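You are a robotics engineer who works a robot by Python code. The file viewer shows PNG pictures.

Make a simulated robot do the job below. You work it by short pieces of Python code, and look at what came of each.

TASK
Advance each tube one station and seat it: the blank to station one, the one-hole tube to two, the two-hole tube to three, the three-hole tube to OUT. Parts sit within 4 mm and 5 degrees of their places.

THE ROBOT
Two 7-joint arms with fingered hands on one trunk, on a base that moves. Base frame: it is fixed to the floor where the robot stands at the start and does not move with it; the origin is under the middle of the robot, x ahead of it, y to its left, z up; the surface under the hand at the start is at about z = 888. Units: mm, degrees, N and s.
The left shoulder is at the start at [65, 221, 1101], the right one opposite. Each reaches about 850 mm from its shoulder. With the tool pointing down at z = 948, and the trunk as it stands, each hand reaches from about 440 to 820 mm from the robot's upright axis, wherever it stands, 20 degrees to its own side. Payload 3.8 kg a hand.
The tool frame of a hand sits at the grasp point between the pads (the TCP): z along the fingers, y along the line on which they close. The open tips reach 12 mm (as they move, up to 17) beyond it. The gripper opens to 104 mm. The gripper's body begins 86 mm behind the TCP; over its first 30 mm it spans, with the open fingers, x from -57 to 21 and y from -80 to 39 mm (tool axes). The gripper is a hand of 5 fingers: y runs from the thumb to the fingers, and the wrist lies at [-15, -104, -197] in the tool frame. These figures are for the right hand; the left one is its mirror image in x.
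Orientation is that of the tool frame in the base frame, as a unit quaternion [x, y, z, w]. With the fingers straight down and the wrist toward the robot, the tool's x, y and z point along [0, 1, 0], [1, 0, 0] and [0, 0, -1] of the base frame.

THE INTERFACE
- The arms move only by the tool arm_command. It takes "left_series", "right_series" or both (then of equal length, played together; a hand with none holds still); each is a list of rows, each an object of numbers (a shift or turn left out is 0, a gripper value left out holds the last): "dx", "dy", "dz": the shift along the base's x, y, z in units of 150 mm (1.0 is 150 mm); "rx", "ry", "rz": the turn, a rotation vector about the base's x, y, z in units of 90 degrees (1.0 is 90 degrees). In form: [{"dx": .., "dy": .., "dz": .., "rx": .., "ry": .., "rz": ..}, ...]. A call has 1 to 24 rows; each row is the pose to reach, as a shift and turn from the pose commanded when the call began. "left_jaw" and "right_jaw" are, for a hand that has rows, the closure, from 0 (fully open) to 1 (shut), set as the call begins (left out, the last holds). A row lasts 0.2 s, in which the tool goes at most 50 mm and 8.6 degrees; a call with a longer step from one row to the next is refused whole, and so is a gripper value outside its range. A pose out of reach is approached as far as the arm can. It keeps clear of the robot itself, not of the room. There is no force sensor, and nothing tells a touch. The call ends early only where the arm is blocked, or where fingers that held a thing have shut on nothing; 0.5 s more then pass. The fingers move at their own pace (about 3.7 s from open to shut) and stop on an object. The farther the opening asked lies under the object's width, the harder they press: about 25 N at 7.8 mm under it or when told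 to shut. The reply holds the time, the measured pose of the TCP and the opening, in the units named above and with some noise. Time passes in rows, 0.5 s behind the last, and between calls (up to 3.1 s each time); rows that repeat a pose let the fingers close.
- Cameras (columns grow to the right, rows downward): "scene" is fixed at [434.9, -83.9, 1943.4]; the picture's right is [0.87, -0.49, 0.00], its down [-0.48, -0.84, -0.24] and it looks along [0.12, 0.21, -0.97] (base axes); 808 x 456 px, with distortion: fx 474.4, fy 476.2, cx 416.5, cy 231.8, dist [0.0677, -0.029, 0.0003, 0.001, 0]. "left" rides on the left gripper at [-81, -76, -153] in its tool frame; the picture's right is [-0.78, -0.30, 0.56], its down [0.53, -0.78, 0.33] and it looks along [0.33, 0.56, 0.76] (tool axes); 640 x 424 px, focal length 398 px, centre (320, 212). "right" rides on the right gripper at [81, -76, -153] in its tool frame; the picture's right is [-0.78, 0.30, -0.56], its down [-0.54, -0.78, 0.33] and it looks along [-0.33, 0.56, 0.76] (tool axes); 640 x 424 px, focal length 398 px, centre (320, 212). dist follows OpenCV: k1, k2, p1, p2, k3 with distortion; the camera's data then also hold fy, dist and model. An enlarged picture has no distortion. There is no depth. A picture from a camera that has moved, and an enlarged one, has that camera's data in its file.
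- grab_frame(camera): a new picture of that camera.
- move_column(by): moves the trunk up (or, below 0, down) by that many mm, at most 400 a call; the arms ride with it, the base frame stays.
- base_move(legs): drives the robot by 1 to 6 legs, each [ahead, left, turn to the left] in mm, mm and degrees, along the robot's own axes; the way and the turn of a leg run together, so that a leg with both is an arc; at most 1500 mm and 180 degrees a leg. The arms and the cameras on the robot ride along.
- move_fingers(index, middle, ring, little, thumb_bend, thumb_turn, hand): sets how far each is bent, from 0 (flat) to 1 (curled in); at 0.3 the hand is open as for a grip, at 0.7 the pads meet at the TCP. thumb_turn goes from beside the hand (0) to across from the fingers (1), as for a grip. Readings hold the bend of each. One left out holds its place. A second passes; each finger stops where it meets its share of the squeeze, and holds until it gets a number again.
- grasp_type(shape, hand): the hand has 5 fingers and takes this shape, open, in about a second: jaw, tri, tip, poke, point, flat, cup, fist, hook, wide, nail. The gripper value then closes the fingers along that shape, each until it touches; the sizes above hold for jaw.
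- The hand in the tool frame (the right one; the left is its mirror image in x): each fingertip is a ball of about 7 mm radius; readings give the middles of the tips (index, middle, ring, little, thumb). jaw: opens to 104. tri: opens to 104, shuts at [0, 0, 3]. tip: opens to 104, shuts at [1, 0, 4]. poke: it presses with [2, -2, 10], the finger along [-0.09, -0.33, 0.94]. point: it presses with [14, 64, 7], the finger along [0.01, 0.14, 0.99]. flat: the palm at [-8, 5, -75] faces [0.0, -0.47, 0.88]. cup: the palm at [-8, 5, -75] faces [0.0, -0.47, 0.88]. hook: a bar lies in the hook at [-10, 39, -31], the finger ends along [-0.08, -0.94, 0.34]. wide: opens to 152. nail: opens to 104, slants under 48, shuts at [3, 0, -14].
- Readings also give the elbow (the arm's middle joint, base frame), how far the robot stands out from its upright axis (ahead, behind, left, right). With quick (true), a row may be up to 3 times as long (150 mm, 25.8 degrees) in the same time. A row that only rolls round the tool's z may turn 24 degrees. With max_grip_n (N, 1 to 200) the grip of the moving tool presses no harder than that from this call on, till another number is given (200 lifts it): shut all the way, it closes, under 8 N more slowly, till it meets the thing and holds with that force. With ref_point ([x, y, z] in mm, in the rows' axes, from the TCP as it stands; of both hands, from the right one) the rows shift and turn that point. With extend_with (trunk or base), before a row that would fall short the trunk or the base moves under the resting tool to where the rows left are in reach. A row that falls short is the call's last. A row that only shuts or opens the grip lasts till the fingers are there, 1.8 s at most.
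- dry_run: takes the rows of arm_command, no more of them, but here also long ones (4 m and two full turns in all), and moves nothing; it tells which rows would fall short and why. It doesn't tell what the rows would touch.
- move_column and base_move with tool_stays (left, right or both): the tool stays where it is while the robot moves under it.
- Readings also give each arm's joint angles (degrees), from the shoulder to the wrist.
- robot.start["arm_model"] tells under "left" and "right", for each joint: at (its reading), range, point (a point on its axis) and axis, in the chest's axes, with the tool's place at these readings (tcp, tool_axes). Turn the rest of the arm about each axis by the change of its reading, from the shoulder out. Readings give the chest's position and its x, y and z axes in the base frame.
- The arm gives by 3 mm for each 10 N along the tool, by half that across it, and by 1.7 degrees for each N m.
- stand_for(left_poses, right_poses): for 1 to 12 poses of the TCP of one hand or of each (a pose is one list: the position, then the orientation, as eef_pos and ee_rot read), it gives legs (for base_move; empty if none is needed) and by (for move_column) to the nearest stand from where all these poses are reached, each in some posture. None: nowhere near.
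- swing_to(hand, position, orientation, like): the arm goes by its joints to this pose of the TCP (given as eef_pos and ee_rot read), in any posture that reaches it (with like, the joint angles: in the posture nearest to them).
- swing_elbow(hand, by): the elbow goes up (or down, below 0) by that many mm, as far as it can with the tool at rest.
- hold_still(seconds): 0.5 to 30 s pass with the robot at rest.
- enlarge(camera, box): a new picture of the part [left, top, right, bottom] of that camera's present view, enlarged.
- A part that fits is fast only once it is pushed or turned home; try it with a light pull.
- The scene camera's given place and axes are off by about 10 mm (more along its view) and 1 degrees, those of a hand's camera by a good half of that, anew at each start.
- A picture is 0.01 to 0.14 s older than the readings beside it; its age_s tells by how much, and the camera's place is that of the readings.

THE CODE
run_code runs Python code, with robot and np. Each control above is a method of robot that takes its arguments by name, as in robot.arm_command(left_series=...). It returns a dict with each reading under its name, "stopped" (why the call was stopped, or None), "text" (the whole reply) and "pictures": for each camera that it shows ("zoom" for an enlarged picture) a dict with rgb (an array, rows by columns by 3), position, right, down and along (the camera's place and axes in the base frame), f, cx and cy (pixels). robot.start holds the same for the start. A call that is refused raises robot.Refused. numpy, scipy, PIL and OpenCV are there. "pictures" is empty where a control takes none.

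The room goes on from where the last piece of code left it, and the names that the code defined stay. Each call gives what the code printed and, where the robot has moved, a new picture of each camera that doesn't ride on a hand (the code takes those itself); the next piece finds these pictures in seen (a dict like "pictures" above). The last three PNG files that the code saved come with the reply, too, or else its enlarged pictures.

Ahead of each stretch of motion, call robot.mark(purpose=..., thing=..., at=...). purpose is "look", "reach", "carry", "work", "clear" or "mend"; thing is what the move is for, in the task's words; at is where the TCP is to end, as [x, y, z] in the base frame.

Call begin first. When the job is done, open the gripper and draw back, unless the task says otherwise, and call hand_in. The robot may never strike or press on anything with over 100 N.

Request:
begin()

```text
The code runs in /workdir/runs/start0.
time: 0.0
left_eef_pos: [388.0, 352.4, 1111.2]
left_ee_rot: [0.707, 0.707, 0.0, 0.0]
left_gripper_width: 103.8
left_shape: jaw
left_bend: [0.3, 0.3, 0.3, 0.3, 0.3, 0.97]
left_fingertips: [[-6.5, 57.8, 3.4], [11.2, 58.7, 3.6], [27.8, 60.6, -0.7], [43.9, 56.4, -18.7], [0.1, -59.3, 1.7]]
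left_joint angles: [31.7, 79.7, 27.2, 126.2, 88.1, -104.3, 32.1]
left_elbow: [104.2, 513.4, 1073.5]
right_eef_pos: [512.6, -132.6, 1186.7]
right_ee_rot: [0.707, 0.707, 0.001, 0.001]
right_gripper_width: 103.6
right_shape: jaw
right_bend: [0.3, 0.3, 0.3, 0.3, 0.3, 0.97]
right_fingertips: [[6.0, 58.0, 3.4], [-10.9, 58.7, 3.9], [-28.5, 59.0, 0.2], [-42.6, 57.5, -19.9], [-1.2, -58.3, 2.4]]
right_joint angles: [110.2, 34.7, -51.0, 98.5, -111.1, 113.7, -128.6]
right_elbow: [313.0, -369.9, 1158.6]
trunk travel left (down, up): [-184.0, 272.0]
robot x, y, heading: [-0.7, -0.7, 0.1]
stands out: [589.0, 316.0, 582.0, 447.0]
chest position: [27.1, -0.4, 1109.2]
chest axes: [[0.9811, 0.0, -0.1936], [0.0, 1.0, -0.0001], [0.1936, 0.0001, 0.9811]]
at 0 s; pictures: scene
```

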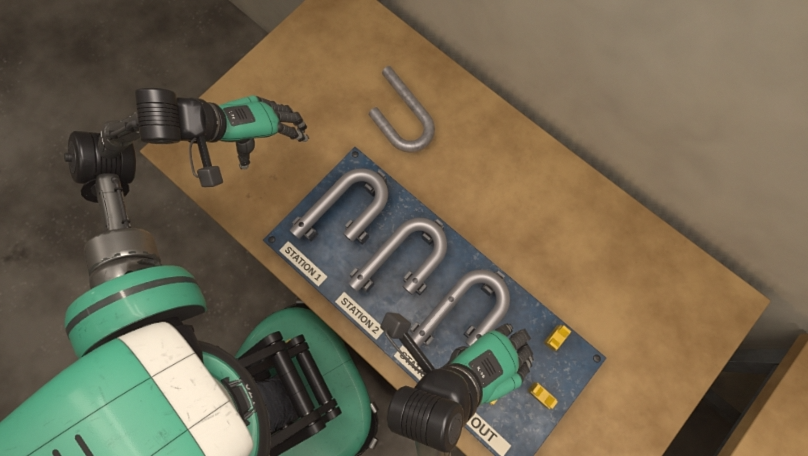

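```python
from PIL import Image
import json
print(robot.start.keys())
print(robot.start['arm_model'])
p=robot.start['pictures']['scene']
print({k:v for k,v in p.items() if k!='rgb'})
z1=robot.enlarge(camera='scene',box=[260,130,460,330])
z2=robot.enlarge(camera='scene',box=[400,250,620,456])
z3=robot.enlarge(camera='scene',box=[340,50,460,170])
for z in (z1,z2,z3):
    q=z['pictures']['zoom']
    print({k:v for k,v in q.items() if k!='rgb'}, q['rgb'].shape)
```

```text
dict_keys(['stopped', 'text', 'time', 'left_eef_pos', 'left_ee_rot', 'left_gripper_width', 'left_shape', 'left_bend', 'left_fingertips', 'left_joint angles', 'left_elbow', 'right_eef_pos', 'right_ee_rot', 'right_gripper_width', 'right_shape', 'right_bend', 'right_fingertips', 'right_joint angles', 'right_elbow', 'trunk travel left (down, up)', 'robot x, y, heading', 'stands out', 'chest position', 'chest axes', 'pictures', 'arm_model'])
{'left': {'at': [31.67, 79.71, 27.25, 126.24, 88.12, -104.26, 32.14], 'range': [[-66.0, 170.0], [-23.0, 147.0], [-147.0, 147.0], [2.0, 144.0], [-164.0, 164.0], [-115.0, 115.0], [-172.0, 172.0]], 'point': [[39.7, 152.0, 0.2], [39.7, 221.0, 0.2], [47.9, 307.2, -13.1], [82.5, 510.8, -19.0], [132.0, 481.5, 73.6], [213.2, 366.5, 246.6], [254.1, 366.5, 209.9]], 'axis': [[0.0, -1.0, -0.0001], [0.851, 0.0, 0.5252], [-0.0938, -0.9839, 0.152], [0.849, -0.1588, -0.5039], [-0.3639, 0.5157, -0.7757], [-0.355, -0.8467, -0.3964], [-0.745, 0.0001, 0.6671]], 'slides': [False, False, False, False, False, False, False], 'tcp': [353.8, 351.5, 73.3], 'tool_axes': [[0.0001, 1.0, 0.0001], [0.9811, -0.0002, 0.1935], [0.1935, 0.0, -0.9811]]}, 'right': {'at': [110.17, 34.72, -50.96, 98.51, -111.07, 113.71, -128.59], 'range': [[-66.0, 170.0], [-23.0, 147.0], [-147.0, 147.0], [2.0, 144.0], [-164.0, 164.0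], [-115.0, 115.0], [-172.0, 172.0]], 'point': [[39.7, -152.2, 0.2], [39.7, -221.2, 0.2], [107.3, -271.1, 25.0], [270.8, -368.6, 105.0], [302.8, -307.4, 189.4], [321.0, -147.8, 344.1], [361.9, -147.8, 307.4]], 'axis': [[0.0, -1.0, -0.0001], [0.3451, 0.0001, -0.9386], [0.7715, -0.5696, 0.2836], [-0.6047, -0.5178, 0.6051], [0.0815, 0.7156, 0.6938], [-0.5219, 0.6236, -0.582], [0.7446, 0.0003, -0.6675]], 'slides': [False, False, False, False, False, False, False], 'tcp': [461.5, -132.7, 170.7], 'tool_axes': [[-0.0004, 1.0, 0.0001], [0.9812, 0.0004, 0.193], [0.193, 0.0001, -0.9812]]}}
{'position': array([ 434.9,  -83.9, 1943.4]), 'right': array([ 0.8692, -0.4944,  0.    ]), 'down': array([-0.4795, -0.843 , -0.2439]), 'along': array([ 0.1206,  0.212 , -0.9698]), 'f': 474.4, 'cx': 416.5, 'cy': 231.8, 'fy': 476.2, 'dist': array([ 0.0677, -0.029 ,  0.0003,  0.001 ,  0.    ]), 'model': 'radial', 'age_s': 0.071}
{'position': array([ 434.9,  -83.9, 1943.4]), 'right': array([ 0.8692, -0.4944,  0.    ]), 'down': array([-0.4795, -0.843 , -0.2439]), 'along': array([ 0.1206,  0.212 , -0.9698]), 'f': 1087.8, 'cx': 532.5, 'cy': 231.7, 'age_s': 0.071} (455, 808, 3)
{'position': array([ 434.9,  -83.9, 1943.4]), 'right': array([ 0.8692, -0.4944,  0.    ]), 'down': array([-0.4795, -0.843 , -0.2439]), 'along': array([ 0.1206,  0.212 , -0.9698]), 'f': 1066.7, 'cx': 196.5, 'cy': -40.3, 'age_s': 0.071} (455, 808, 3)
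{'position': array([ 434.9,  -83.9, 1943.4]), 'right': array([ 0.8692, -0.4944,  0.    ]), 'down': array([-0.4795, -0.843 , -0.2439]), 'along': array([ 0.1206,  0.212 , -0.9698]), 'f': 1828.8, 'cx': 467.4, 'cy': 692.0, 'age_s': 0.071} (455, 808, 3)
at 0 s; pictures: 002_zoom.png, 003_zoom.png, 004_zoom.png
```

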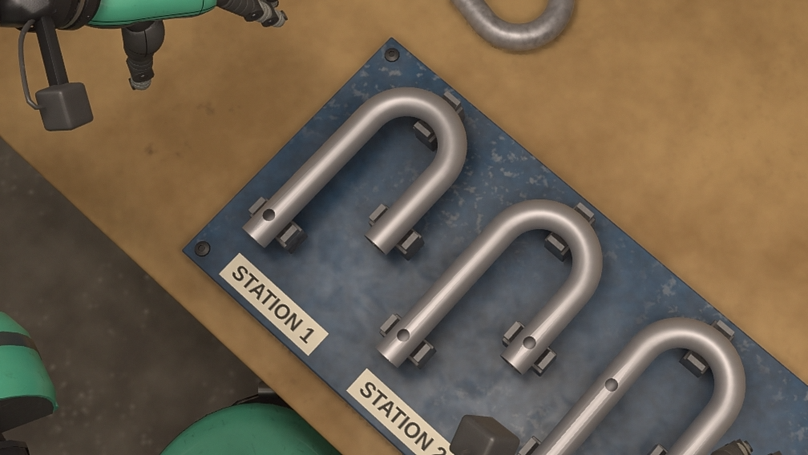

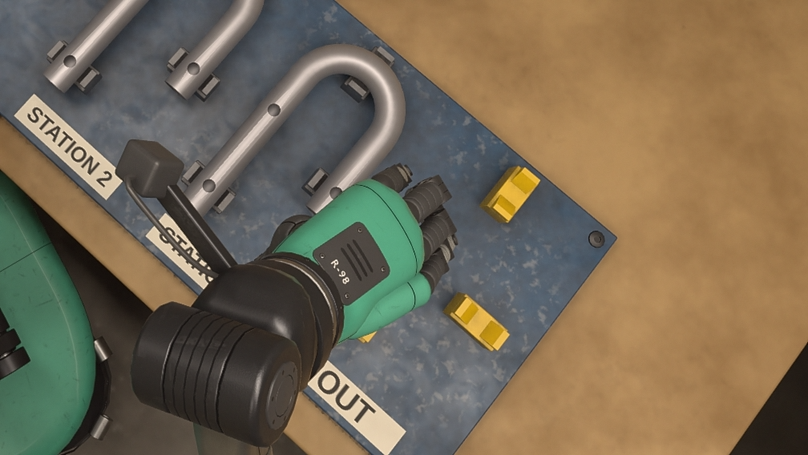

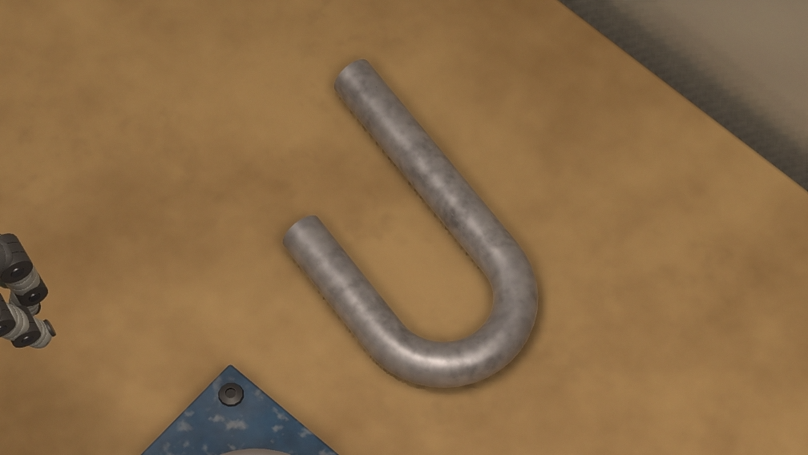

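```python
import cv2
def info(q): return {k:(np.round(v,4).tolist() if isinstance(v,np.ndarray) else v) for k,v in q.items() if k!='rgb'}
L0=robot.grab_frame(camera='left')['pictures']['left']
R0=robot.grab_frame(camera='right')['pictures']['right']
print(info(L0)); print(info(R0))
Image.fromarray(L0['rgb']).save('l0.png'); Image.fromarray(R0['rgb']).save('r0.png')
```

```text
{'position': [311.8, 269.5, 1265.6], 'right': [-0.2964, -0.777, -0.5553], 'down': [-0.7772, 0.5342, -0.3326], 'along': [0.5551, 0.333, -0.7622], 'f': 397.8, 'cx': 320.0, 'cy': 212.0, 'age_s': 0.033}
{'position': [436.7, -52.0, 1339.3], 'right': [0.297, -0.775, 0.5579], 'down': [-0.7767, -0.5359, -0.3309], 'along': [0.5553, -0.3351, -0.7611], 'f': 397.8, 'cx': 320.0, 'cy': 212.0, 'age_s': 0.04}
at 0 s; pictures: l0.png, r0.png
```

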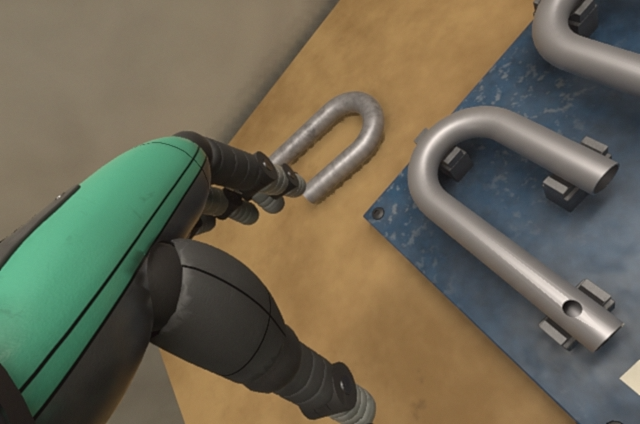

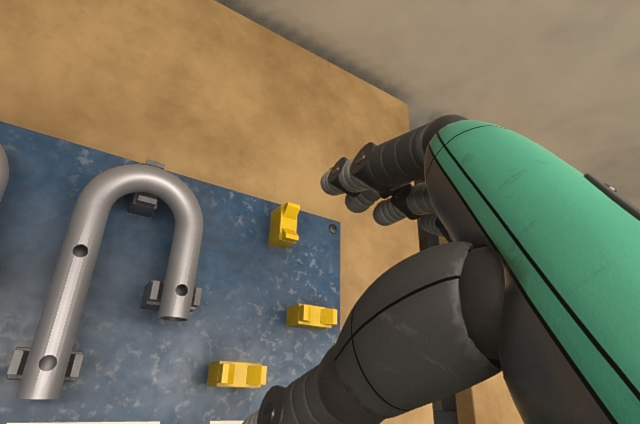

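```python
S0=robot.start['pictures']['scene']
Z1,Z2,Z3=[z['pictures']['zoom'] for z in (z1,z2,z3)]
def zoom(cam,box):
    return robot.enlarge(camera=cam,box=box)['pictures']['zoom']
Ra=zoom('right',[0,150,230,424]); Rb=zoom('right',[190,190,360,400]); La=zoom('left',[400,90,640,370])
for q in (Ra,Rb,La): print(info(q),q['rgb'].shape)
```

```text
{'position': [436.7, -52.0, 1339.3], 'right': [0.297, -0.775, 0.5579], 'down': [-0.7767, -0.5359, -0.3309], 'along': [0.5553, -0.3351, -0.7611], 'f': 615.6, 'cx': 495.2, 'cy': 95.9, 'age_s': 0.04} (424, 640, 3)
{'position': [436.7, -52.0, 1339.3], 'right': [0.297, -0.775, 0.5579], 'down': [-0.7767, -0.5359, -0.3309], 'along': [0.5553, -0.3351, -0.7611], 'f': 803.2, 'cx': 410.9, 'cy': 44.4, 'age_s': 0.04} (424, 640, 3)
{'position': [311.8, 269.5, 1265.6], 'right': [-0.2964, -0.777, -0.5553], 'down': [-0.7772, 0.5342, -0.3326], 'along': [0.5551, 0.333, -0.7622], 'f': 602.4, 'cx': 155.4, 'cy': 184.7, 'age_s': 0.033} (424, 640, 3)
at 0 s; pictures: 007_zoom.png, 008_zoom.png, 009_zoom.png
```

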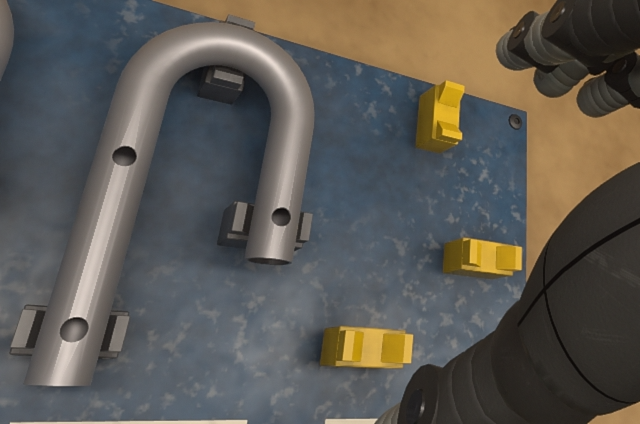

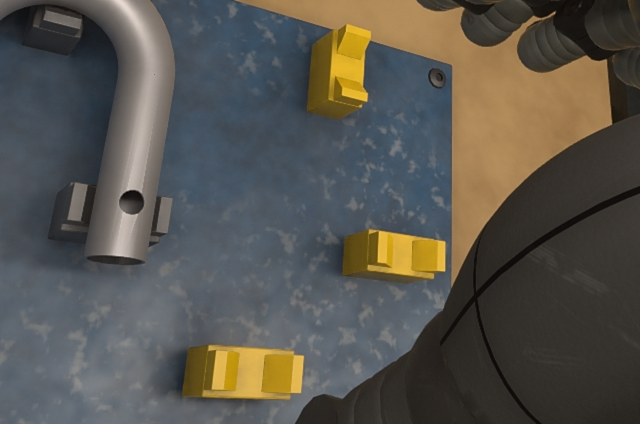

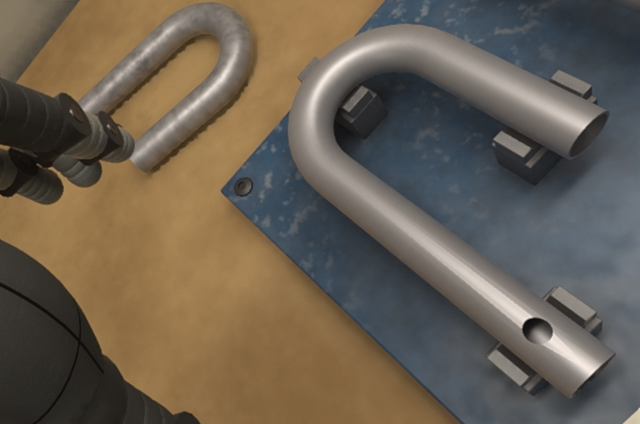

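```python
def ray(c,u,v):
    if 'dist' in c and c['dist'] is not None:
        K=np.array([[c['f'],0,c['cx']],[0,c.get('fy',c['f']),c['cy']],[0,0,1]])
        x,y=cv2.undistortPoints(np.array([[[u,v]]],float),K,np.array(c['dist']))[0,0]
    else:
        x=(u-c['cx'])/c['f']; y=(v-c['cy'])/c['f']
    d=x*np.array(c['right'])+y*np.array(c['down'])+np.array(c['along'])
    return np.array(c['position'],float),d/np.linalg.norm(d)
def onz(c,u,v,z):
    o,d=ray(c,u,v); return o+d*(z-o[2])/d[2]
def proj(c,P):
    P=np.atleast_2d(P)-np.array(c['position'])
    X=P@np.array(c['right']);Y=P@np.array(c['down']);Z=P@np.array(c['along'])
    x=X/Z;y=Y/Z
    if 'dist' in c and c['dist'] is not None:
        k1,k2,p1,p2,k3=c['dist']; r2=x*x+y*y; s=1+k1*r2+k2*r2**2+k3*r2**3
        x,y=x*s+2*p1*x*y+p2*(r2+2*x*x), y*s+p1*(r2+2*y*y)+2*p2*x*y
    return np.stack([c['f']*x+c['cx'],c.get('fy',c['f'])*y+c['cy']],1)
def tri(*obs):
    A=np.zeros((3,3));b=np.zeros(3);rs=[]
    for c,u,v in obs:
        o,d=ray(c,u,v); M=np.eye(3)-np.outer(d,d); A+=M;b+=M@o; rs.append((o,M))
    P=np.linalg.solve(A,b)
    return np.round(P,1),[round(float(np.linalg.norm(M@(P-o))),1) for o,M in rs]
print('hole1', tri((Z1,268.5,214.5),(La,537.5,330.5)))
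print('hole3 a', tri((Z2,208.5,185.5),(Ra,73.5,329)))
print('hole3 b', tri((Z2,273.5,109.5),(Ra,124,155.5)))
print('bolt FL', tri((Z1,391.5,54),(La,243,186)))
print('bolt FR', tri((Z2,596,239),(Rb,437,77)))
print('corner FL', tri((Z1,391.5,37),(La,221,190)))
print('corner FR', tri((Z2,617,237),(Rb,452,64)))
Sa=zoom('scene',[280,160,400,260]); Sb=zoom('scene',[340,210,460,310]); Sc=zoom('scene',[480,310,620,420])
```

```text
hole1 (array([353.5, 261.5, 979.5]), [1.4, 1.4])
hole3 a (array([464.8, -53.6, 784.4]), [3.2, 3.2])
hole3 b (array([556.4, -21.6, 890.5]), [1.5, 1.5])
bolt FL (array([528.3, 367.9, 913.5]), [6.3, 6.3])
bolt FR (array([ 765.4, -285.5,  874.6]), [1.5, 1.5])
corner FL (array([537.5, 385.2, 910.2]), [6.8, 6.8])
corner FR (array([ 784.2, -294.3,  874.1]), [1.7, 1.7])
at 0 s; pictures: 010_zoom.png, 011_zoom.png, 012_zoom.png
```

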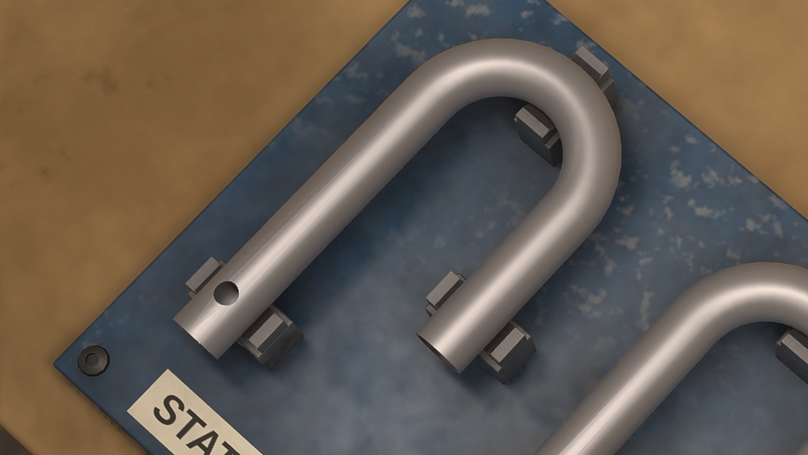

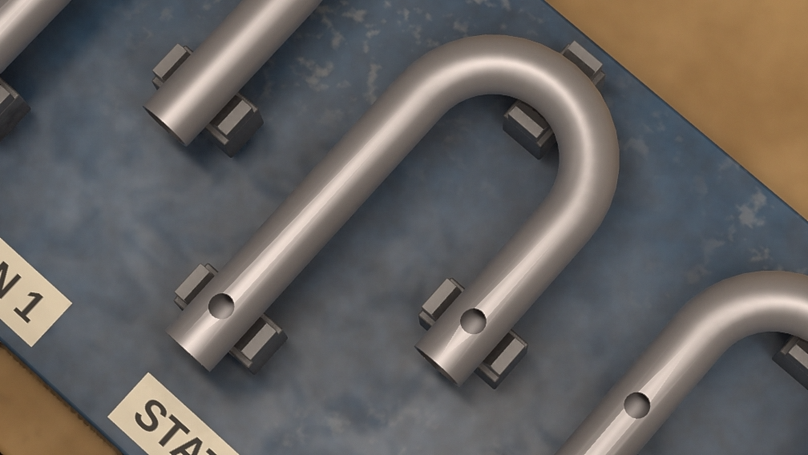

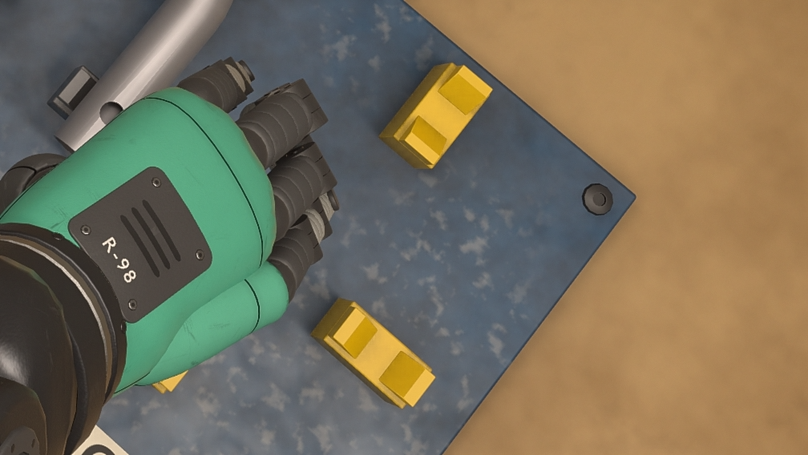

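```python
def ortho(c,z,x0=250,x1=850,y0=-420,y1=560,s=1.0):
    xs=np.arange(x1,x0,-s); ys=np.arange(y1,y0,-s)
    Y,X=np.meshgrid(ys,xs)
    P=np.stack([X.ravel(),Y.ravel(),np.full(X.size,z)],1)
    uv=proj(c,P).reshape(X.shape+(2,)).astype(np.float32)
    dep=((P-np.array(c['position']))@np.array(c['along'])).reshape(X.shape)
    uv[dep<10]=-100
    return cv2.remap(c['rgb'],uv[...,0],uv[...,1],cv2.INTER_LINEAR)
Sall=zoom('scene',[240,50,640,456])
o=ortho(S0,896)
Image.fromarray(o).save('o.png')
oo=np.maximum(ortho(L0,896),ortho(R0,896))
Image.fromarray(oo).save('o2.png')
print(info(Sa),info(Sb),info(Sc))
```

```text
{'position': [434.9, -83.9, 1943.4], 'right': [0.8692, -0.4944, 0.0], 'down': [-0.4795, -0.843, -0.2439], 'along': [0.1206, 0.212, -0.9698], 'f': 2169.5, 'cx': 752.2, 'cy': 326.7, 'age_s': 0.071} {'position': [434.9, -83.9, 1943.4], 'right': [0.8692, -0.4944, 0.0], 'down': [-0.4795, -0.843, -0.2439], 'along': [0.1206, 0.212, -0.9698], 'f': 2172.9, 'cx': 479.5, 'cy': 99.2, 'age_s': 0.071} {'position': [434.9, -83.9, 1943.4], 'right': [0.8692, -0.4944, 0.0], 'down': [-0.4795, -0.843, -0.2439], 'along': [0.1206, 0.212, -0.9698], 'f': 1989.8, 'cx': -148.6, 'cy': -322.4, 'age_s': 0.071}
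at 0 s; pictures: o.png, o2.png
```

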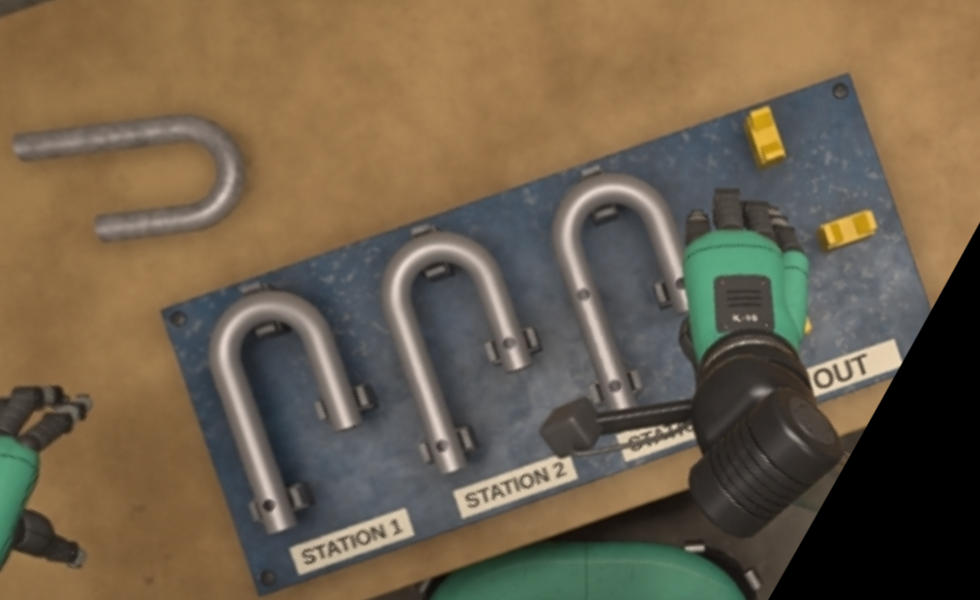

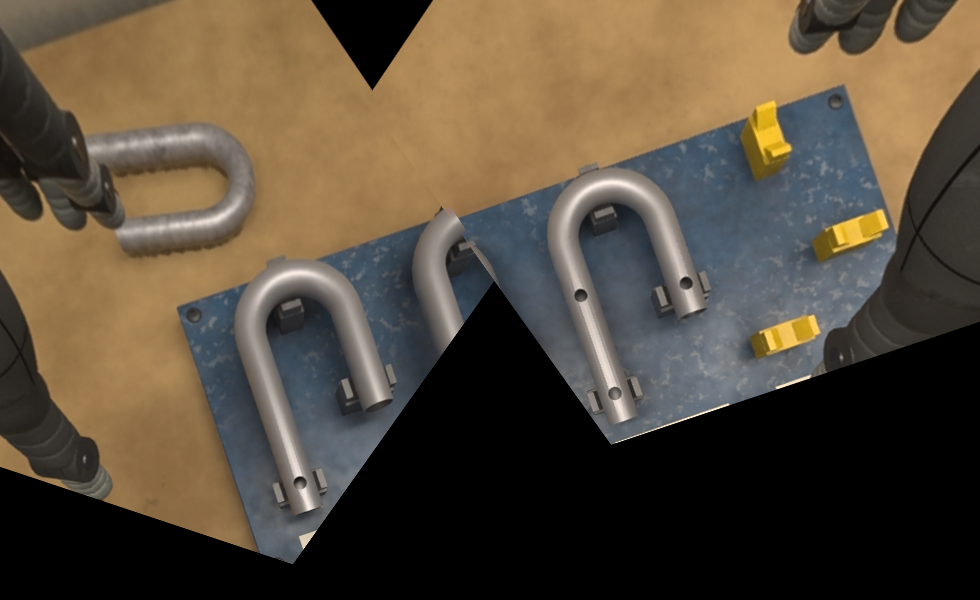

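```python
import time
from scipy.spatial.transform import Rotation as Rot
def mosaic(cam,box,nx,ny,scale):
    l,t,r,b=box; tiles=[]; last=None
    w=(r-l)/nx; h=(b-t)/ny
    W,H=(808,456) if cam=='scene' else (640,424)
    for j in range(ny):
        for i in range(nx):
            bx=[max(0,int(l+i*w-4)),max(0,int(t+j*h-4)),min(W,int(l+(i+1)*w+4)),min(H,int(t+(j+1)*h+4))]
            last=robot.enlarge(camera=cam,box=bx); tiles.append(last['pictures']['zoom'])
    f0,cx0,cy0=(474.4,416.5,231.8) if cam=='scene' else (397.8,320,212)
    f=f0*scale; cx=(cx0-l)*scale; cy=(cy0-t)*scale
    Wm=int((r-l)*scale);Hm=int((b-t)*scale)
    U,V=np.meshgrid(np.arange(Wm),np.arange(Hm))
    acc=np.zeros((Hm,Wm,3));wt=np.zeros((Hm,Wm))
    for q in tiles:
        u=((U-cx)/f*q['f']+q['cx']).astype(np.float32); v=((V-cy)/f*q['f']+q['cy']).astype(np.float32)
        hh,ww=q['rgb'].shape[:2]
        m=np.clip(np.minimum(np.minimum(u,ww-1-u),np.minimum(v,hh-1-v)),0,30)
        acc+=cv2.remap(q['rgb'],u,v,cv2.INTER_LINEAR)*m[...,None]; wt+=m
    out=dict(rgb=(acc/np.maximum(wt,1e-6)[...,None]).astype(np.uint8),f=f,cx=cx,cy=cy,cam=cam)
    for k in ('position','right','down','along'): out[k]=np.mean([q[k] for q in tiles],0)
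    out['spread']=np.std([q['position'] for q in tiles],0)
    out['read']={k:v for k,v in last.items() if k not in('pictures','text')}
    return out
t0=time.time()
MS=mosaic('scene',[250,50,620,456],2,4,4)
ML0=mosaic('left',[213,0,640,424],2,3,3)
MR0=mosaic('right',[0,100,427,424],2,3,3)
print(time.time()-t0, ML0['spread'],ML0['read'])
Image.fromarray(MS['rgb']).save('ms.png');Image.fromarray(ML0['rgb']).save('ml.png');Image.fromarray(MR0['rgb']).save('mr.png')
```

```text
23.12187123298645 [0.00000000e+00 0.00000000e+00 2.27373675e-13] {'stopped': None, '2.90 times; it has an f, cx and cy of its own': ''}
at 0 s; pictures: ms.png, ml.png, mr.png
```

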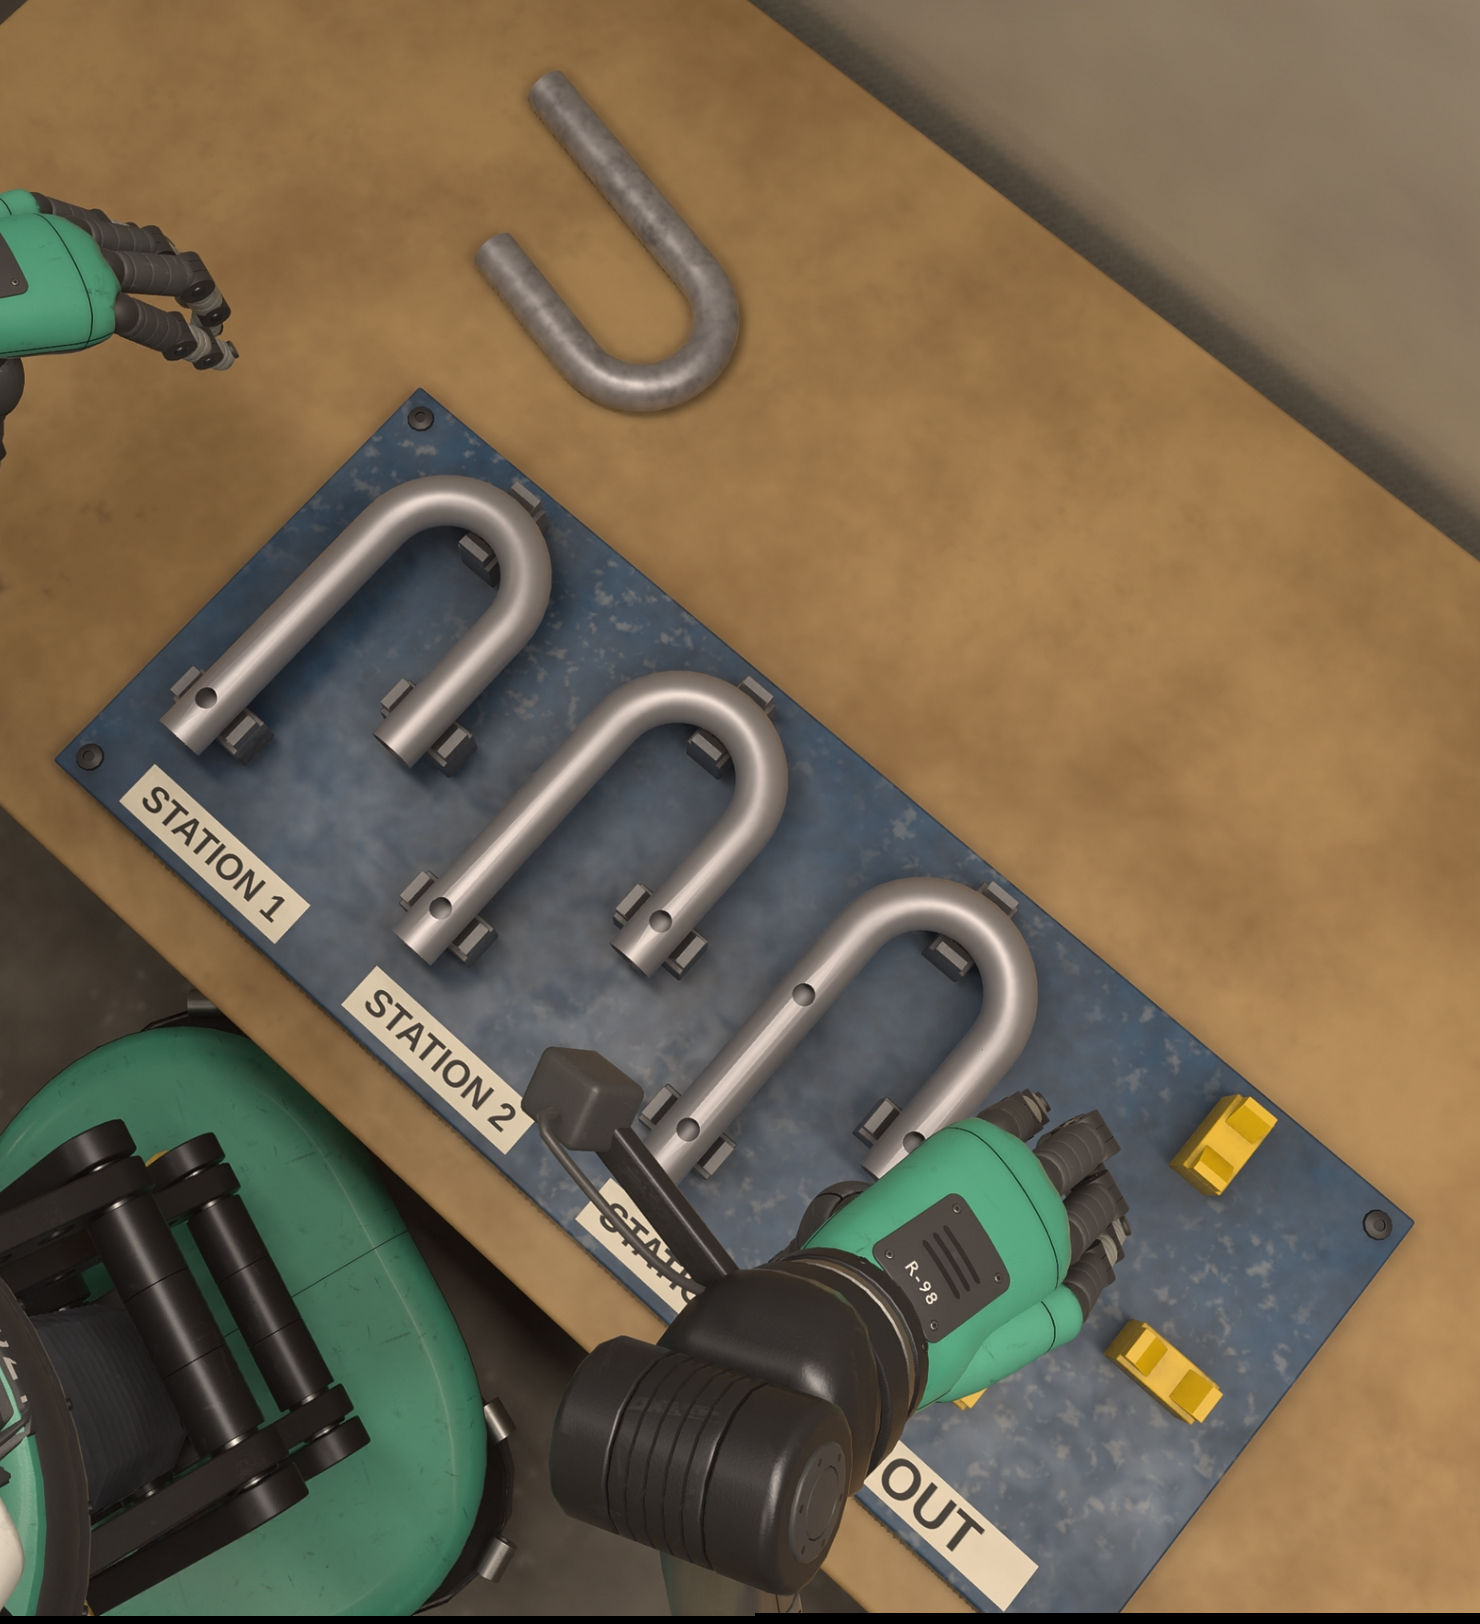

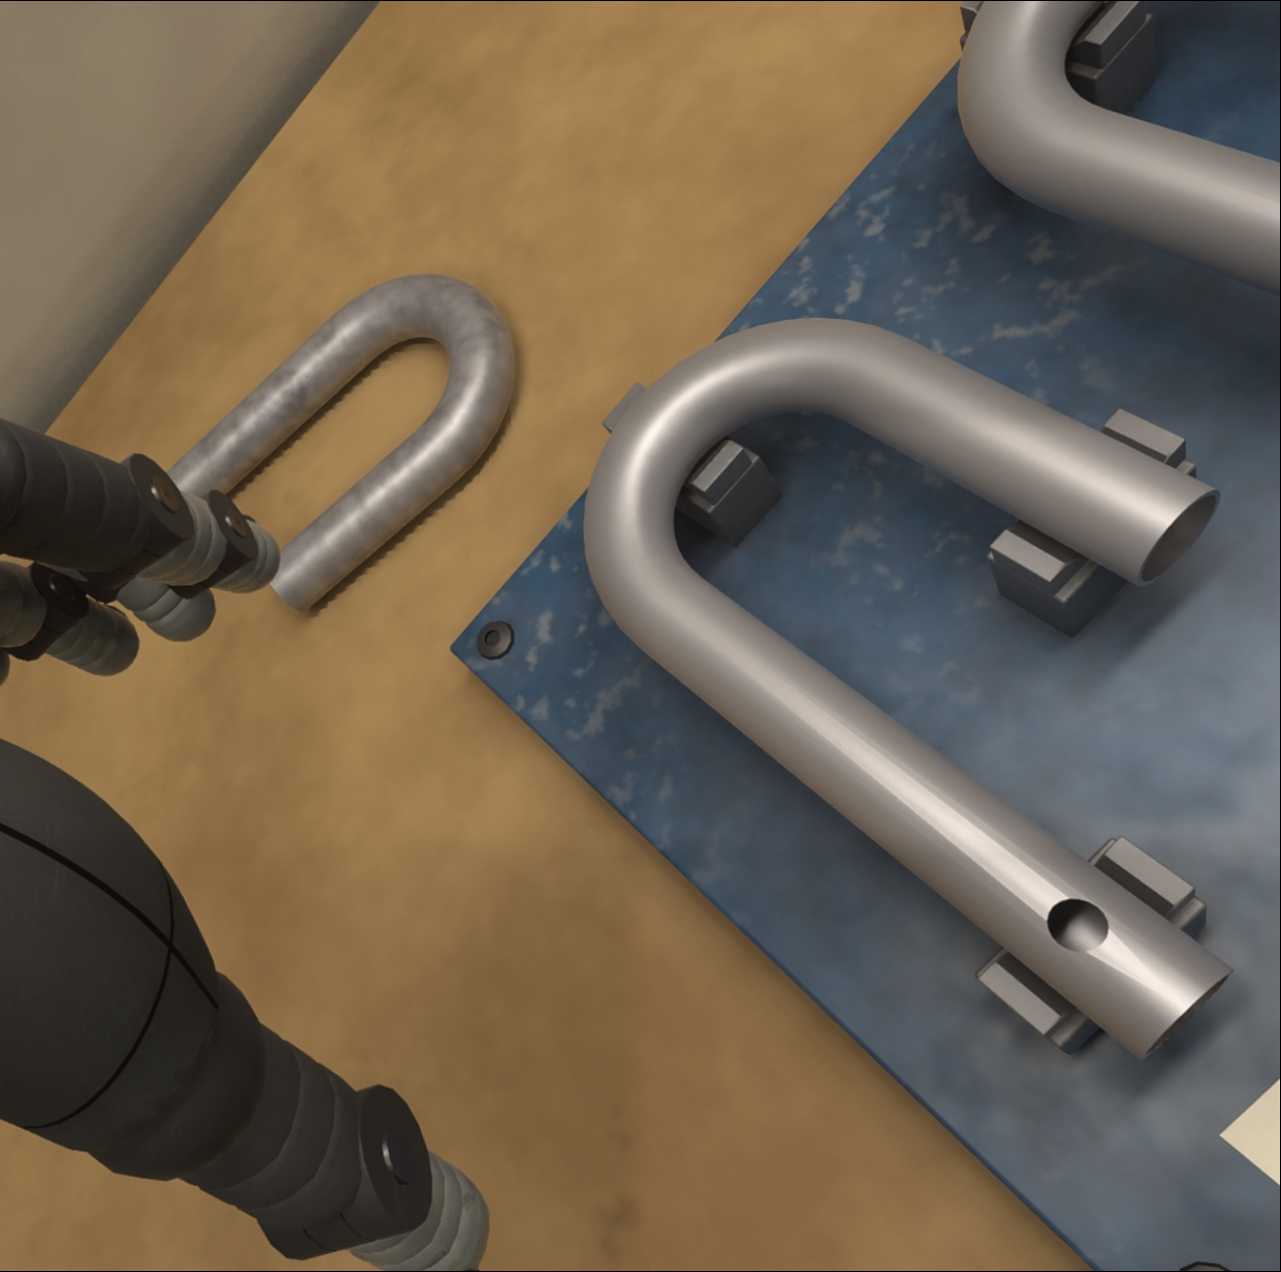

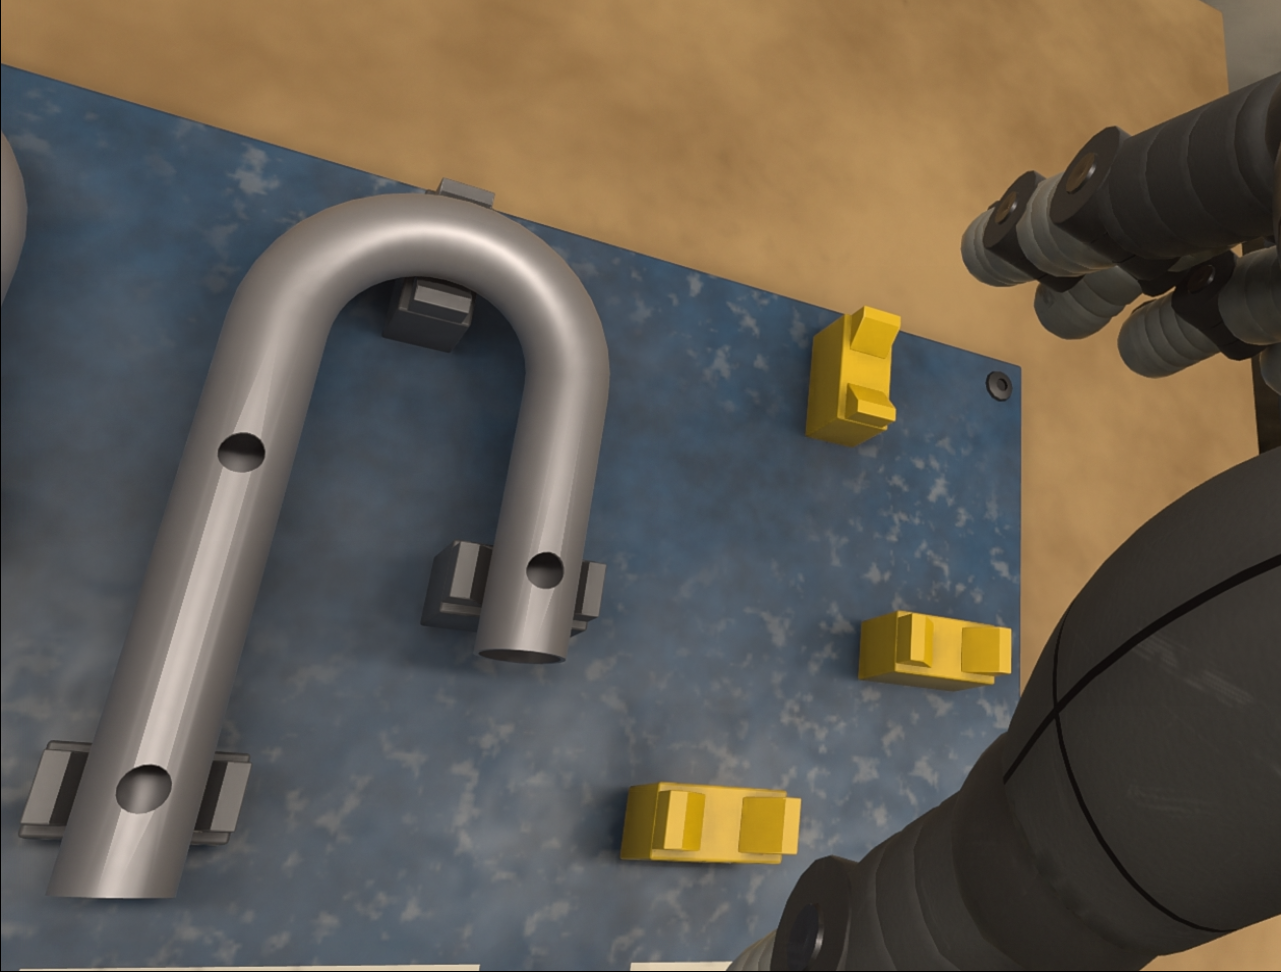

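```python
from scipy.optimize import least_squares
from scipy.ndimage import map_coordinates, gaussian_filter
PAR=dict(scene=np.zeros(6),left=np.zeros(6),right=np.zeros(6),zp=np.array([892.]),zs=np.array([935.]),zt=np.array([888.]),
         shape=np.array([13.,42.,165.,95.]),hole=np.array([20.,20.,40.]))
def cor(c,P=None):
    P=P or PAR
    Rm=np.stack([c['right'],c['down'],c['along']],1); U,_,Vt=np.linalg.svd(Rm); Rm=U@Vt
    e=P[c['cam']].copy()
    if c.get('id') in P: e=e+P[c['id']]
    R2=Rm@Rot.from_rotvec(np.radians(e[3:])).as_matrix()
    d=dict(c); d['position']=np.array(c['position'])+Rm@e[:3]; d['right'],d['down'],d['along']=R2.T
    return d
def rays(c,uv):
    uv=np.atleast_2d(uv).astype(float)
    d=np.outer((uv[:,0]-c['cx'])/c['f'],c['right'])+np.outer((uv[:,1]-c['cy'])/c['f'],c['down'])+c['along']
    return np.array(c['position']),d/np.linalg.norm(d,axis=1)[:,None]
def onzs(c,uv,z):
    o,d=rays(c,uv); return o+d*((z-o[2])/d[:,2])[:,None]
def platemask(im):
    im=cv2.GaussianBlur(im,(0,0),2).astype(int)
    return (im[...,2]-im[...,0]>2)&(im.sum(2)>90)
def hp(im,s1=1.2,s2=8):
    g=im.astype(np.float32)[...,:2].mean(2); return cv2.GaussianBlur(g,(0,0),s1)-cv2.GaussianBlur(g,(0,0),s2)
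def match_plane(A,B,z,search=22,maskf=platemask,half=16,step=16,s=0.5,thr=0.8,ext=(250,850,-420,560),hps=(1.2,8),minstd=1.5):
    a,b=cor(A),cor(B); x0,x1,y0,y1=ext
    oa,ob=ortho(a,z,*ext,s=s),ortho(b,z,*ext,s=s)
    ma,mb=maskf(oa),maskf(ob); ga,gb=hp(oa,*hps),hp(ob,*hps)
    ker=np.ones((17,17),np.uint8); ma=cv2.erode(ma.astype(np.uint8),ker)>0; mb=cv2.erode(mb.astype(np.uint8),ker)>0
    ga*=ma; gb*=mb
    h=int(half/s); S=int(search/s); out=[]
    for i in range(h+S,oa.shape[0]-h-S,int(step/s)):
        for j in range(h+S,oa.shape[1]-h-S,int(step/s)):
            if mb[i-h:i+h+1,j-h:j+h+1].mean()<0.85: continue
            T=gb[i-h:i+h+1,j-h:j+h+1]
            if T.std()<minstd: continue
            r=cv2.matchTemplate(ga[i-h-S:i+h+S+1,j-h-S:j+h+S+1],T,cv2.TM_CCOEFF_NORMED)
            k,l=np.unravel_index(r.argmax(),r.shape)
            if r[k,l]<thr or min(k,l)<1 or max(k,l)>=2*S: continue
            dk=0.5*(r[k-1,l]-r[k+1,l])/(r[k-1,l]-2*r[k,l]+r[k+1,l]); dl=0.5*(r[k,l-1]-r[k,l+1])/(r[k,l-1]-2*r[k,l]+r[k,l+1])
            Pb=np.array([x1-i*s,y1-j*s,z]); Pa=Pb-np.array([(k+dk-S)*s,(l+dl-S)*s,0])
            out.append(np.r_[proj(a,Pa)[0],proj(b,Pb)[0],(Pa-Pb)[:2],r[k,l]])
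    return np.array(out)
MS['id']='vS0';ML0['id']='vL0';MR0['id']='vR0'
mL=match_plane(MS,ML0,892); mR=match_plane(MS,MR0,892)
for m in (mL,mR): print(len(m),np.round(np.percentile(m[:,4:],[0,10,50,90,100],axis=0),2))
for nm,uv in dict(h1=(206,697),h2=(440.5,908),h2b=(660.5,921),h3=(687.5,1129),h3c=(804,994),e1=(178,738),e1s=(393,751),bl=(546,84),bs=(494,246)).items():
    print(nm,onzs(MS,uv,948 if nm[0]=='h' else (935 if nm[0]=='e' else 901)).round(1))
```

```text
5 [[-14.    -6.95   0.8 ]
 [-11.4    0.17   0.82]
 [ -7.37  13.63   0.84]
 [ -6.07  14.41   0.89]
 [ -5.97  14.76   0.9 ]]
33 [[ 9.25 -3.49  0.83]
 [ 9.32 -3.41  0.84]
 [ 9.68 -3.14  0.96]
 [ 9.97 -1.59  0.98]
 [10.   -0.88  0.98]]
h1 [[349.9 271.9 948. ]]
h2 [[406.5 107.  948. ]]
h2b [[504.1  43.5 948. ]]
h3 [[463.1 -56.7 948. ]]
h3c [[550.3 -26.9 948. ]]
e1 [[325.2 263.3 935. ]]
e1s [[424.1 198.6 935. ]]
bl [[703.  537.7 901. ]]
bs [[622.5 456.4 901. ]]
at 0 s; pictures: none, as the robot has not moved
```

```python
def tubeT(name,P=None):
    P=P or PAR; p=P[name]
    if len(p)==6: return p[:3],Rot.from_euler('ZYX',p[3:],degrees=True).as_matrix()
    z=P['zt'][0]+P['shape'][0] if name=='B' else P['zs'][0]
    return np.array([p[0],p[1],z]),Rot.from_euler('z',p[2],degrees=True).as_matrix()
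def cline(sh,step=4,mar=4):
    r,Rb,L1,L2=sh; pts=[];tg=[]
    for u in np.arange(-L1+mar,0,step): pts.append([u,Rb,0]);tg.append([1,0,0])
    for a in np.arange(np.pi/2,-np.pi/2,-step/Rb): pts.append([Rb*np.cos(a),Rb*np.sin(a),0]);tg.append([np.sin(a),-np.cos(a),0])
    for u in np.arange(0,-L2+mar,-step): pts.append([u,-Rb,0]);tg.append([-1,0,0])
    return np.array(pts,float),np.array(tg,float)
def silh(c,name,P=None,step=4):
    P=P or PAR; t,Rm=tubeT(name,P); p0,g0=cline(P['shape'],step); p=p0@Rm.T+t; g=g0@Rm.T; r=P['shape'][0]
    w=c['position']-p; w=w-g*(w*g).sum(1)[:,None]; D=np.linalg.norm(w,axis=1)[:,None]; w/=D; n=np.cross(g,w)
    out=[]
    for sg in (1,-1):
        nn=w*(r/D)+sg*n*np.sqrt(1-(r/D)**2); out.append((p+r*nn,nn,p0))
    return [np.concatenate(x) for x in zip(*out)]
def find_edges(V,name,rng=3.0,mins=6,step=4):
    c=cor(V); S,N,p0=silh(c,name,step=step)
    if 'sm' not in V: V['sm']=cv2.GaussianBlur(V['rgb'].astype(np.float32),(0,0),1.0)
    im=V['sm']; H,W=im.shape[:2]; out=[]
    ok=(S-c['position'])@c['along']>30
    a=proj(c,S); b=proj(c,S+N)
    for i in range(len(S)):
        if not ok[i]: continue
        d=b[i]-a[i]; k=np.linalg.norm(d); d/=k; R_=max(rng*k,3); ts=np.arange(-R_,R_+.01,0.25); q=a[i]+ts[:,None]*d
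        if q.min()<3 or q[:,0].max()>W-4 or q[:,1].max()>H-4: continue
        tt=np.array([-d[1],d[0]]); pr=0
        for o_ in (-2,-1,0,1,2):
            pr=pr+np.stack([map_coordinates(im[...,ch],[q[:,1]+o_*tt[1],q[:,0]+o_*tt[0]],order=1) for ch in range(3)],1)/5
        g=np.gradient(gaussian_filter(pr,(2,0)),0.25,axis=0)
        sc=np.sqrt((g.mean(1))**2+(2.0*(g[:,0]-g[:,2]))**2); j=sc.argmax()
        if sc[j]<mins or j<2 or j>len(ts)-3: continue
        out.append(np.r_[q[j],p0[i]])
    return np.array(out).reshape(-1,5)
def edge_res(c,name,E,P):
    t,Rm=tubeT(name,P); r,Rb=P['shape'][:2]; o,d=rays(c,E[:,:2]); o=(o-t)@Rm; d=d@Rm
    p=E[:,2:5].copy()
    for it in range(4):
        arc=p[:,0]>0; a=np.arctan2(p[:,1],p[:,0])
        p=np.where(arc[:,None],np.stack([Rb*np.cos(a),Rb*np.sin(a),0*a],1),np.stack([p[:,0],Rb*np.sign(p[:,1]),0*a],1))
        g=np.where(arc[:,None],np.stack([np.sin(a),-np.cos(a),0*a],1),np.array([1.,0,0]))
        w=o-p; b=(g*d).sum(1); s=((g*w).sum(1)-b*(d*w).sum(1))/(1-b*b)
        n=np.cross(g,d); dist=np.abs((w*n).sum(1))/np.linalg.norm(n,axis=1)
        p=p+g*np.clip(s,-8,8)[:,None]*0.8
    return dist-r
def feat(name,k,P):
    t,Rm=tubeT(name,P); r,Rb,L1,L2=P['shape']; h=P['hole']
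    loc={'h0':[-L1+h[0],Rb,r-0.6],'h1':[-L2+h[1],-Rb,r-0.6],'h2':[-h[2],Rb,r-0.6],'eL':[-L1,Rb,0],'eS':[-L2,-Rb,0]}[k]
    return t+Rm@np.array(loc)
VIEWS={v['id']:v for v in (MS,ML0,MR0)}
OB_pl=[];OB_ed={};OB_ft=[]
PRI={'scene':(np.zeros(6),np.array([7,7,12,.6,.6,.6])),'left':(np.zeros(6),np.array([4,4,6,.35,.35,.35])),'right':(np.zeros(6),np.array([4,4,6,.35,.35,.35]))}
EXTRA=[lambda P:(P['zp']-P['zt']-6)/5, lambda P:((P['zp']+P['zt'])/2-888)/8]
def resid(P,parts=False):
    C={k:cor(v,P) for k,v in VIEWS.items()}; R={}
    for n,(a,b,m,zk) in enumerate(OB_pl):
        R['pl',a,b,zk,n]=((onzs(C[a],m[:,:2],P[zk][0])-onzs(C[b],m[:,2:4],P[zk][0]))[:,:2]/0.3).ravel()
    for (v,name),E in OB_ed.items():
        if len(E): R['ed',v,name]=edge_res(C[v],name,E,P)/0.3
    for v,name,k,uv in OB_ft:
        X=feat(name,k,P); R['ft',v,name,k]=(proj(C[v],X)[0]-uv)*np.linalg.norm(X-C[v]['position'])/C[v]['f']/0.4
    if parts: return R
    r=np.concatenate(list(R.values())); r=np.sign(r)*np.sqrt(ROB**2*np.log1p((r/ROB)**2))
    return np.concatenate([r]+[(P[k]-m)/s for k,(m,s) in PRI.items()]+[f(P) for f in EXTRA])
def solve(keys,rob=1.5,show=True):
    global ROB,COV,KEYS; ROB=rob
    def un(x):
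        P=dict(PAR);i=0
        for k in keys: P[k]=x[i:i+len(PAR[k])]; i+=len(PAR[k])
        return P
    s=least_squares(lambda x:resid(un(x)),np.concatenate([PAR[k] for k in keys]),x_scale='jac',max_nfev=40)
    PAR.update(un(s.x)); COV=np.linalg.pinv(s.jac.T@s.jac); KEYS=keys; sd=un(np.sqrt(np.diag(COV)))
    if show:
        for k in keys: print(k,PAR[k].round(2),'+-',sd[k].round(2))
np.set_printoptions(suppress=True,linewidth=160)
PAR.update(T1=np.array([495.,277,19]),T2=np.array([552.,112,19]),T3=np.array([608.,-53,19]),B=np.array([675.,370,-83]))
OB_ft=[('vS0','T1','h0',(206,697)),('vS0','T2','h0',(440.5,908)),('vS0','T2','h1',(660.5,921)),('vS0','T3','h0',(687.5,1129)),('vS0','T3','h2',(804,994)),
('vS0','T1','eL',(179,738)),('vS0','T1','eS',(393,751)),('vS0','B','eL',(546,84)),('vS0','B','eS',(494,246)),('vS0','T2','eL',(413,949)),('vS0','T2','eS',(630,961)),
('vL0','T1','h0',(1078,925)),('vL0','T1','eS',(1180,537)),('vL0','T1','eL',(1188,1014)),('vL0','B','eS',(289,595)),
('vR0','T3','h0',(144,789)),('vR0','T3','h1',(545,570)),('vR0','T3','h2',(241.5,452)),('vR0','T3','eS',(521,656)),('vR0','T3','eL',(112,896))]
OB_pl=[('vS0','vR0',np.vstack([mR[:,:4],[1414,1222,1021,367]]),'zp'),('vS0','vL0',np.vstack([mL[mL[:,5]>5][:,:4],[419,388,451,649],[156,765,1220,1135]]),'zp')]
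ALL=['scene','left','right','zp','zs','zt','shape','hole','T1','T2','T3','B']
PRI['shape']=(np.array([13.,42,165,95]),np.array([1,20,50,50]))
solve(ALL,rob=100)
def overlay(V,names,fn,crop=None):
    im=V['rgb'].copy(); c=cor(V)
    for n in names:
        for p in proj(c,silh(c,n,step=2)[0]): 
            if abs(p).max()<1e4: cv2.circle(im,(int(round(p[0])),int(round(p[1]))),1,(255,0,0),-1)
        for e in OB_ed.get((V['id'],n),[]): cv2.circle(im,(int(round(e[0])),int(round(e[1]))),2,(0,255,0),-1)
    if crop: im=im[crop[1]:crop[3],crop[0]:crop[2]]
    Image.fromarray(im).save(fn)
pairs=[('vS0',n) for n in ('T1','T2','T3','B')]+[('vL0','T1'),('vL0','T2'),('vL0','B'),('vR0','T3'),('vR0','T2')]
for rng in (4,2):
    for v,n in pairs: OB_ed[v,n]=find_edges(VIEWS[v],n,rng,mins=4)
    solve(ALL,show=rng==2)
overlay(MS,['T1','T2','T3','B'],'ms.png',(100,0,1100,1250));overlay(ML0,['T1','T2','B'],'ml.png')
```

```text
scene [-3.88 -2.9  26.51 -0.51  0.16  0.3 ] +- [4.43 3.72 7.28 0.2  0.24 0.23]
left [  0.9    1.4  -11.71  -0.09  -0.54  -0.1 ] +- [3.01 3.28 3.55 0.25 0.21 0.24]
right [ 1.75 -3.39  5.59 -0.22  0.15  0.29] +- [3.19 2.85 3.47 0.19 0.16 0.2 ]
zp [902.52] +- [5.34]
zs [945.16] +- [4.94]
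zt [868.84] +- [5.74]
shape [ 13.17  44.49 164.45  95.55] +- [ 0.7   0.48 35.36 35.36]
hole [24.65 24.4  50.87] +- [ 0.34  0.47 35.37]
T1 [499.64 263.19  18.85] +- [33.63 11.89  0.34]
T2 [553.4  105.54  19.17] +- [33.56 12.    0.36]
T3 [606.95 -53.06  18.86] +- [33.64 11.98  0.28]
B [677.5  361.3  -82.83] +- [ 6.57 35.49  0.41]
scene [-9.07 -2.78 60.06 -0.8  -0.1   0.21] +- [3.36 2.84 6.94 0.07 0.09 0.22]
left [  5.21  -7.31 -14.68  -0.4    0.04  -0.01] +- [2.9  3.14 3.49 0.15 0.1  0.18]
right [-6.54 -3.1   1.56 -0.39  0.15  0.05] +- [3.13 2.75 3.43 0.16 0.1  0.18]
zp [924.54] +- [5.16]
zs [964.88] +- [4.82]
zt [890.69] +- [5.46]
shape [ 12.92  41.85 148.54  83.53] +- [0.14 0.44 1.57 0.9 ]
hole [23.39 23.47 41.38] +- [0.34 0.42 0.52]
T1 [482.67 250.25  18.71] +- [3.3  3.2  0.23]
T2 [533.88 100.78  18.86] +- [3.45 2.79 0.23]
T3 [585.08 -48.68  18.85] +- [3.76 3.21 0.23]
B [654.21 347.53 -83.12] +- [4.37 3.95 0.23]
at 0 s; pictures: ms.png, ml.png
```

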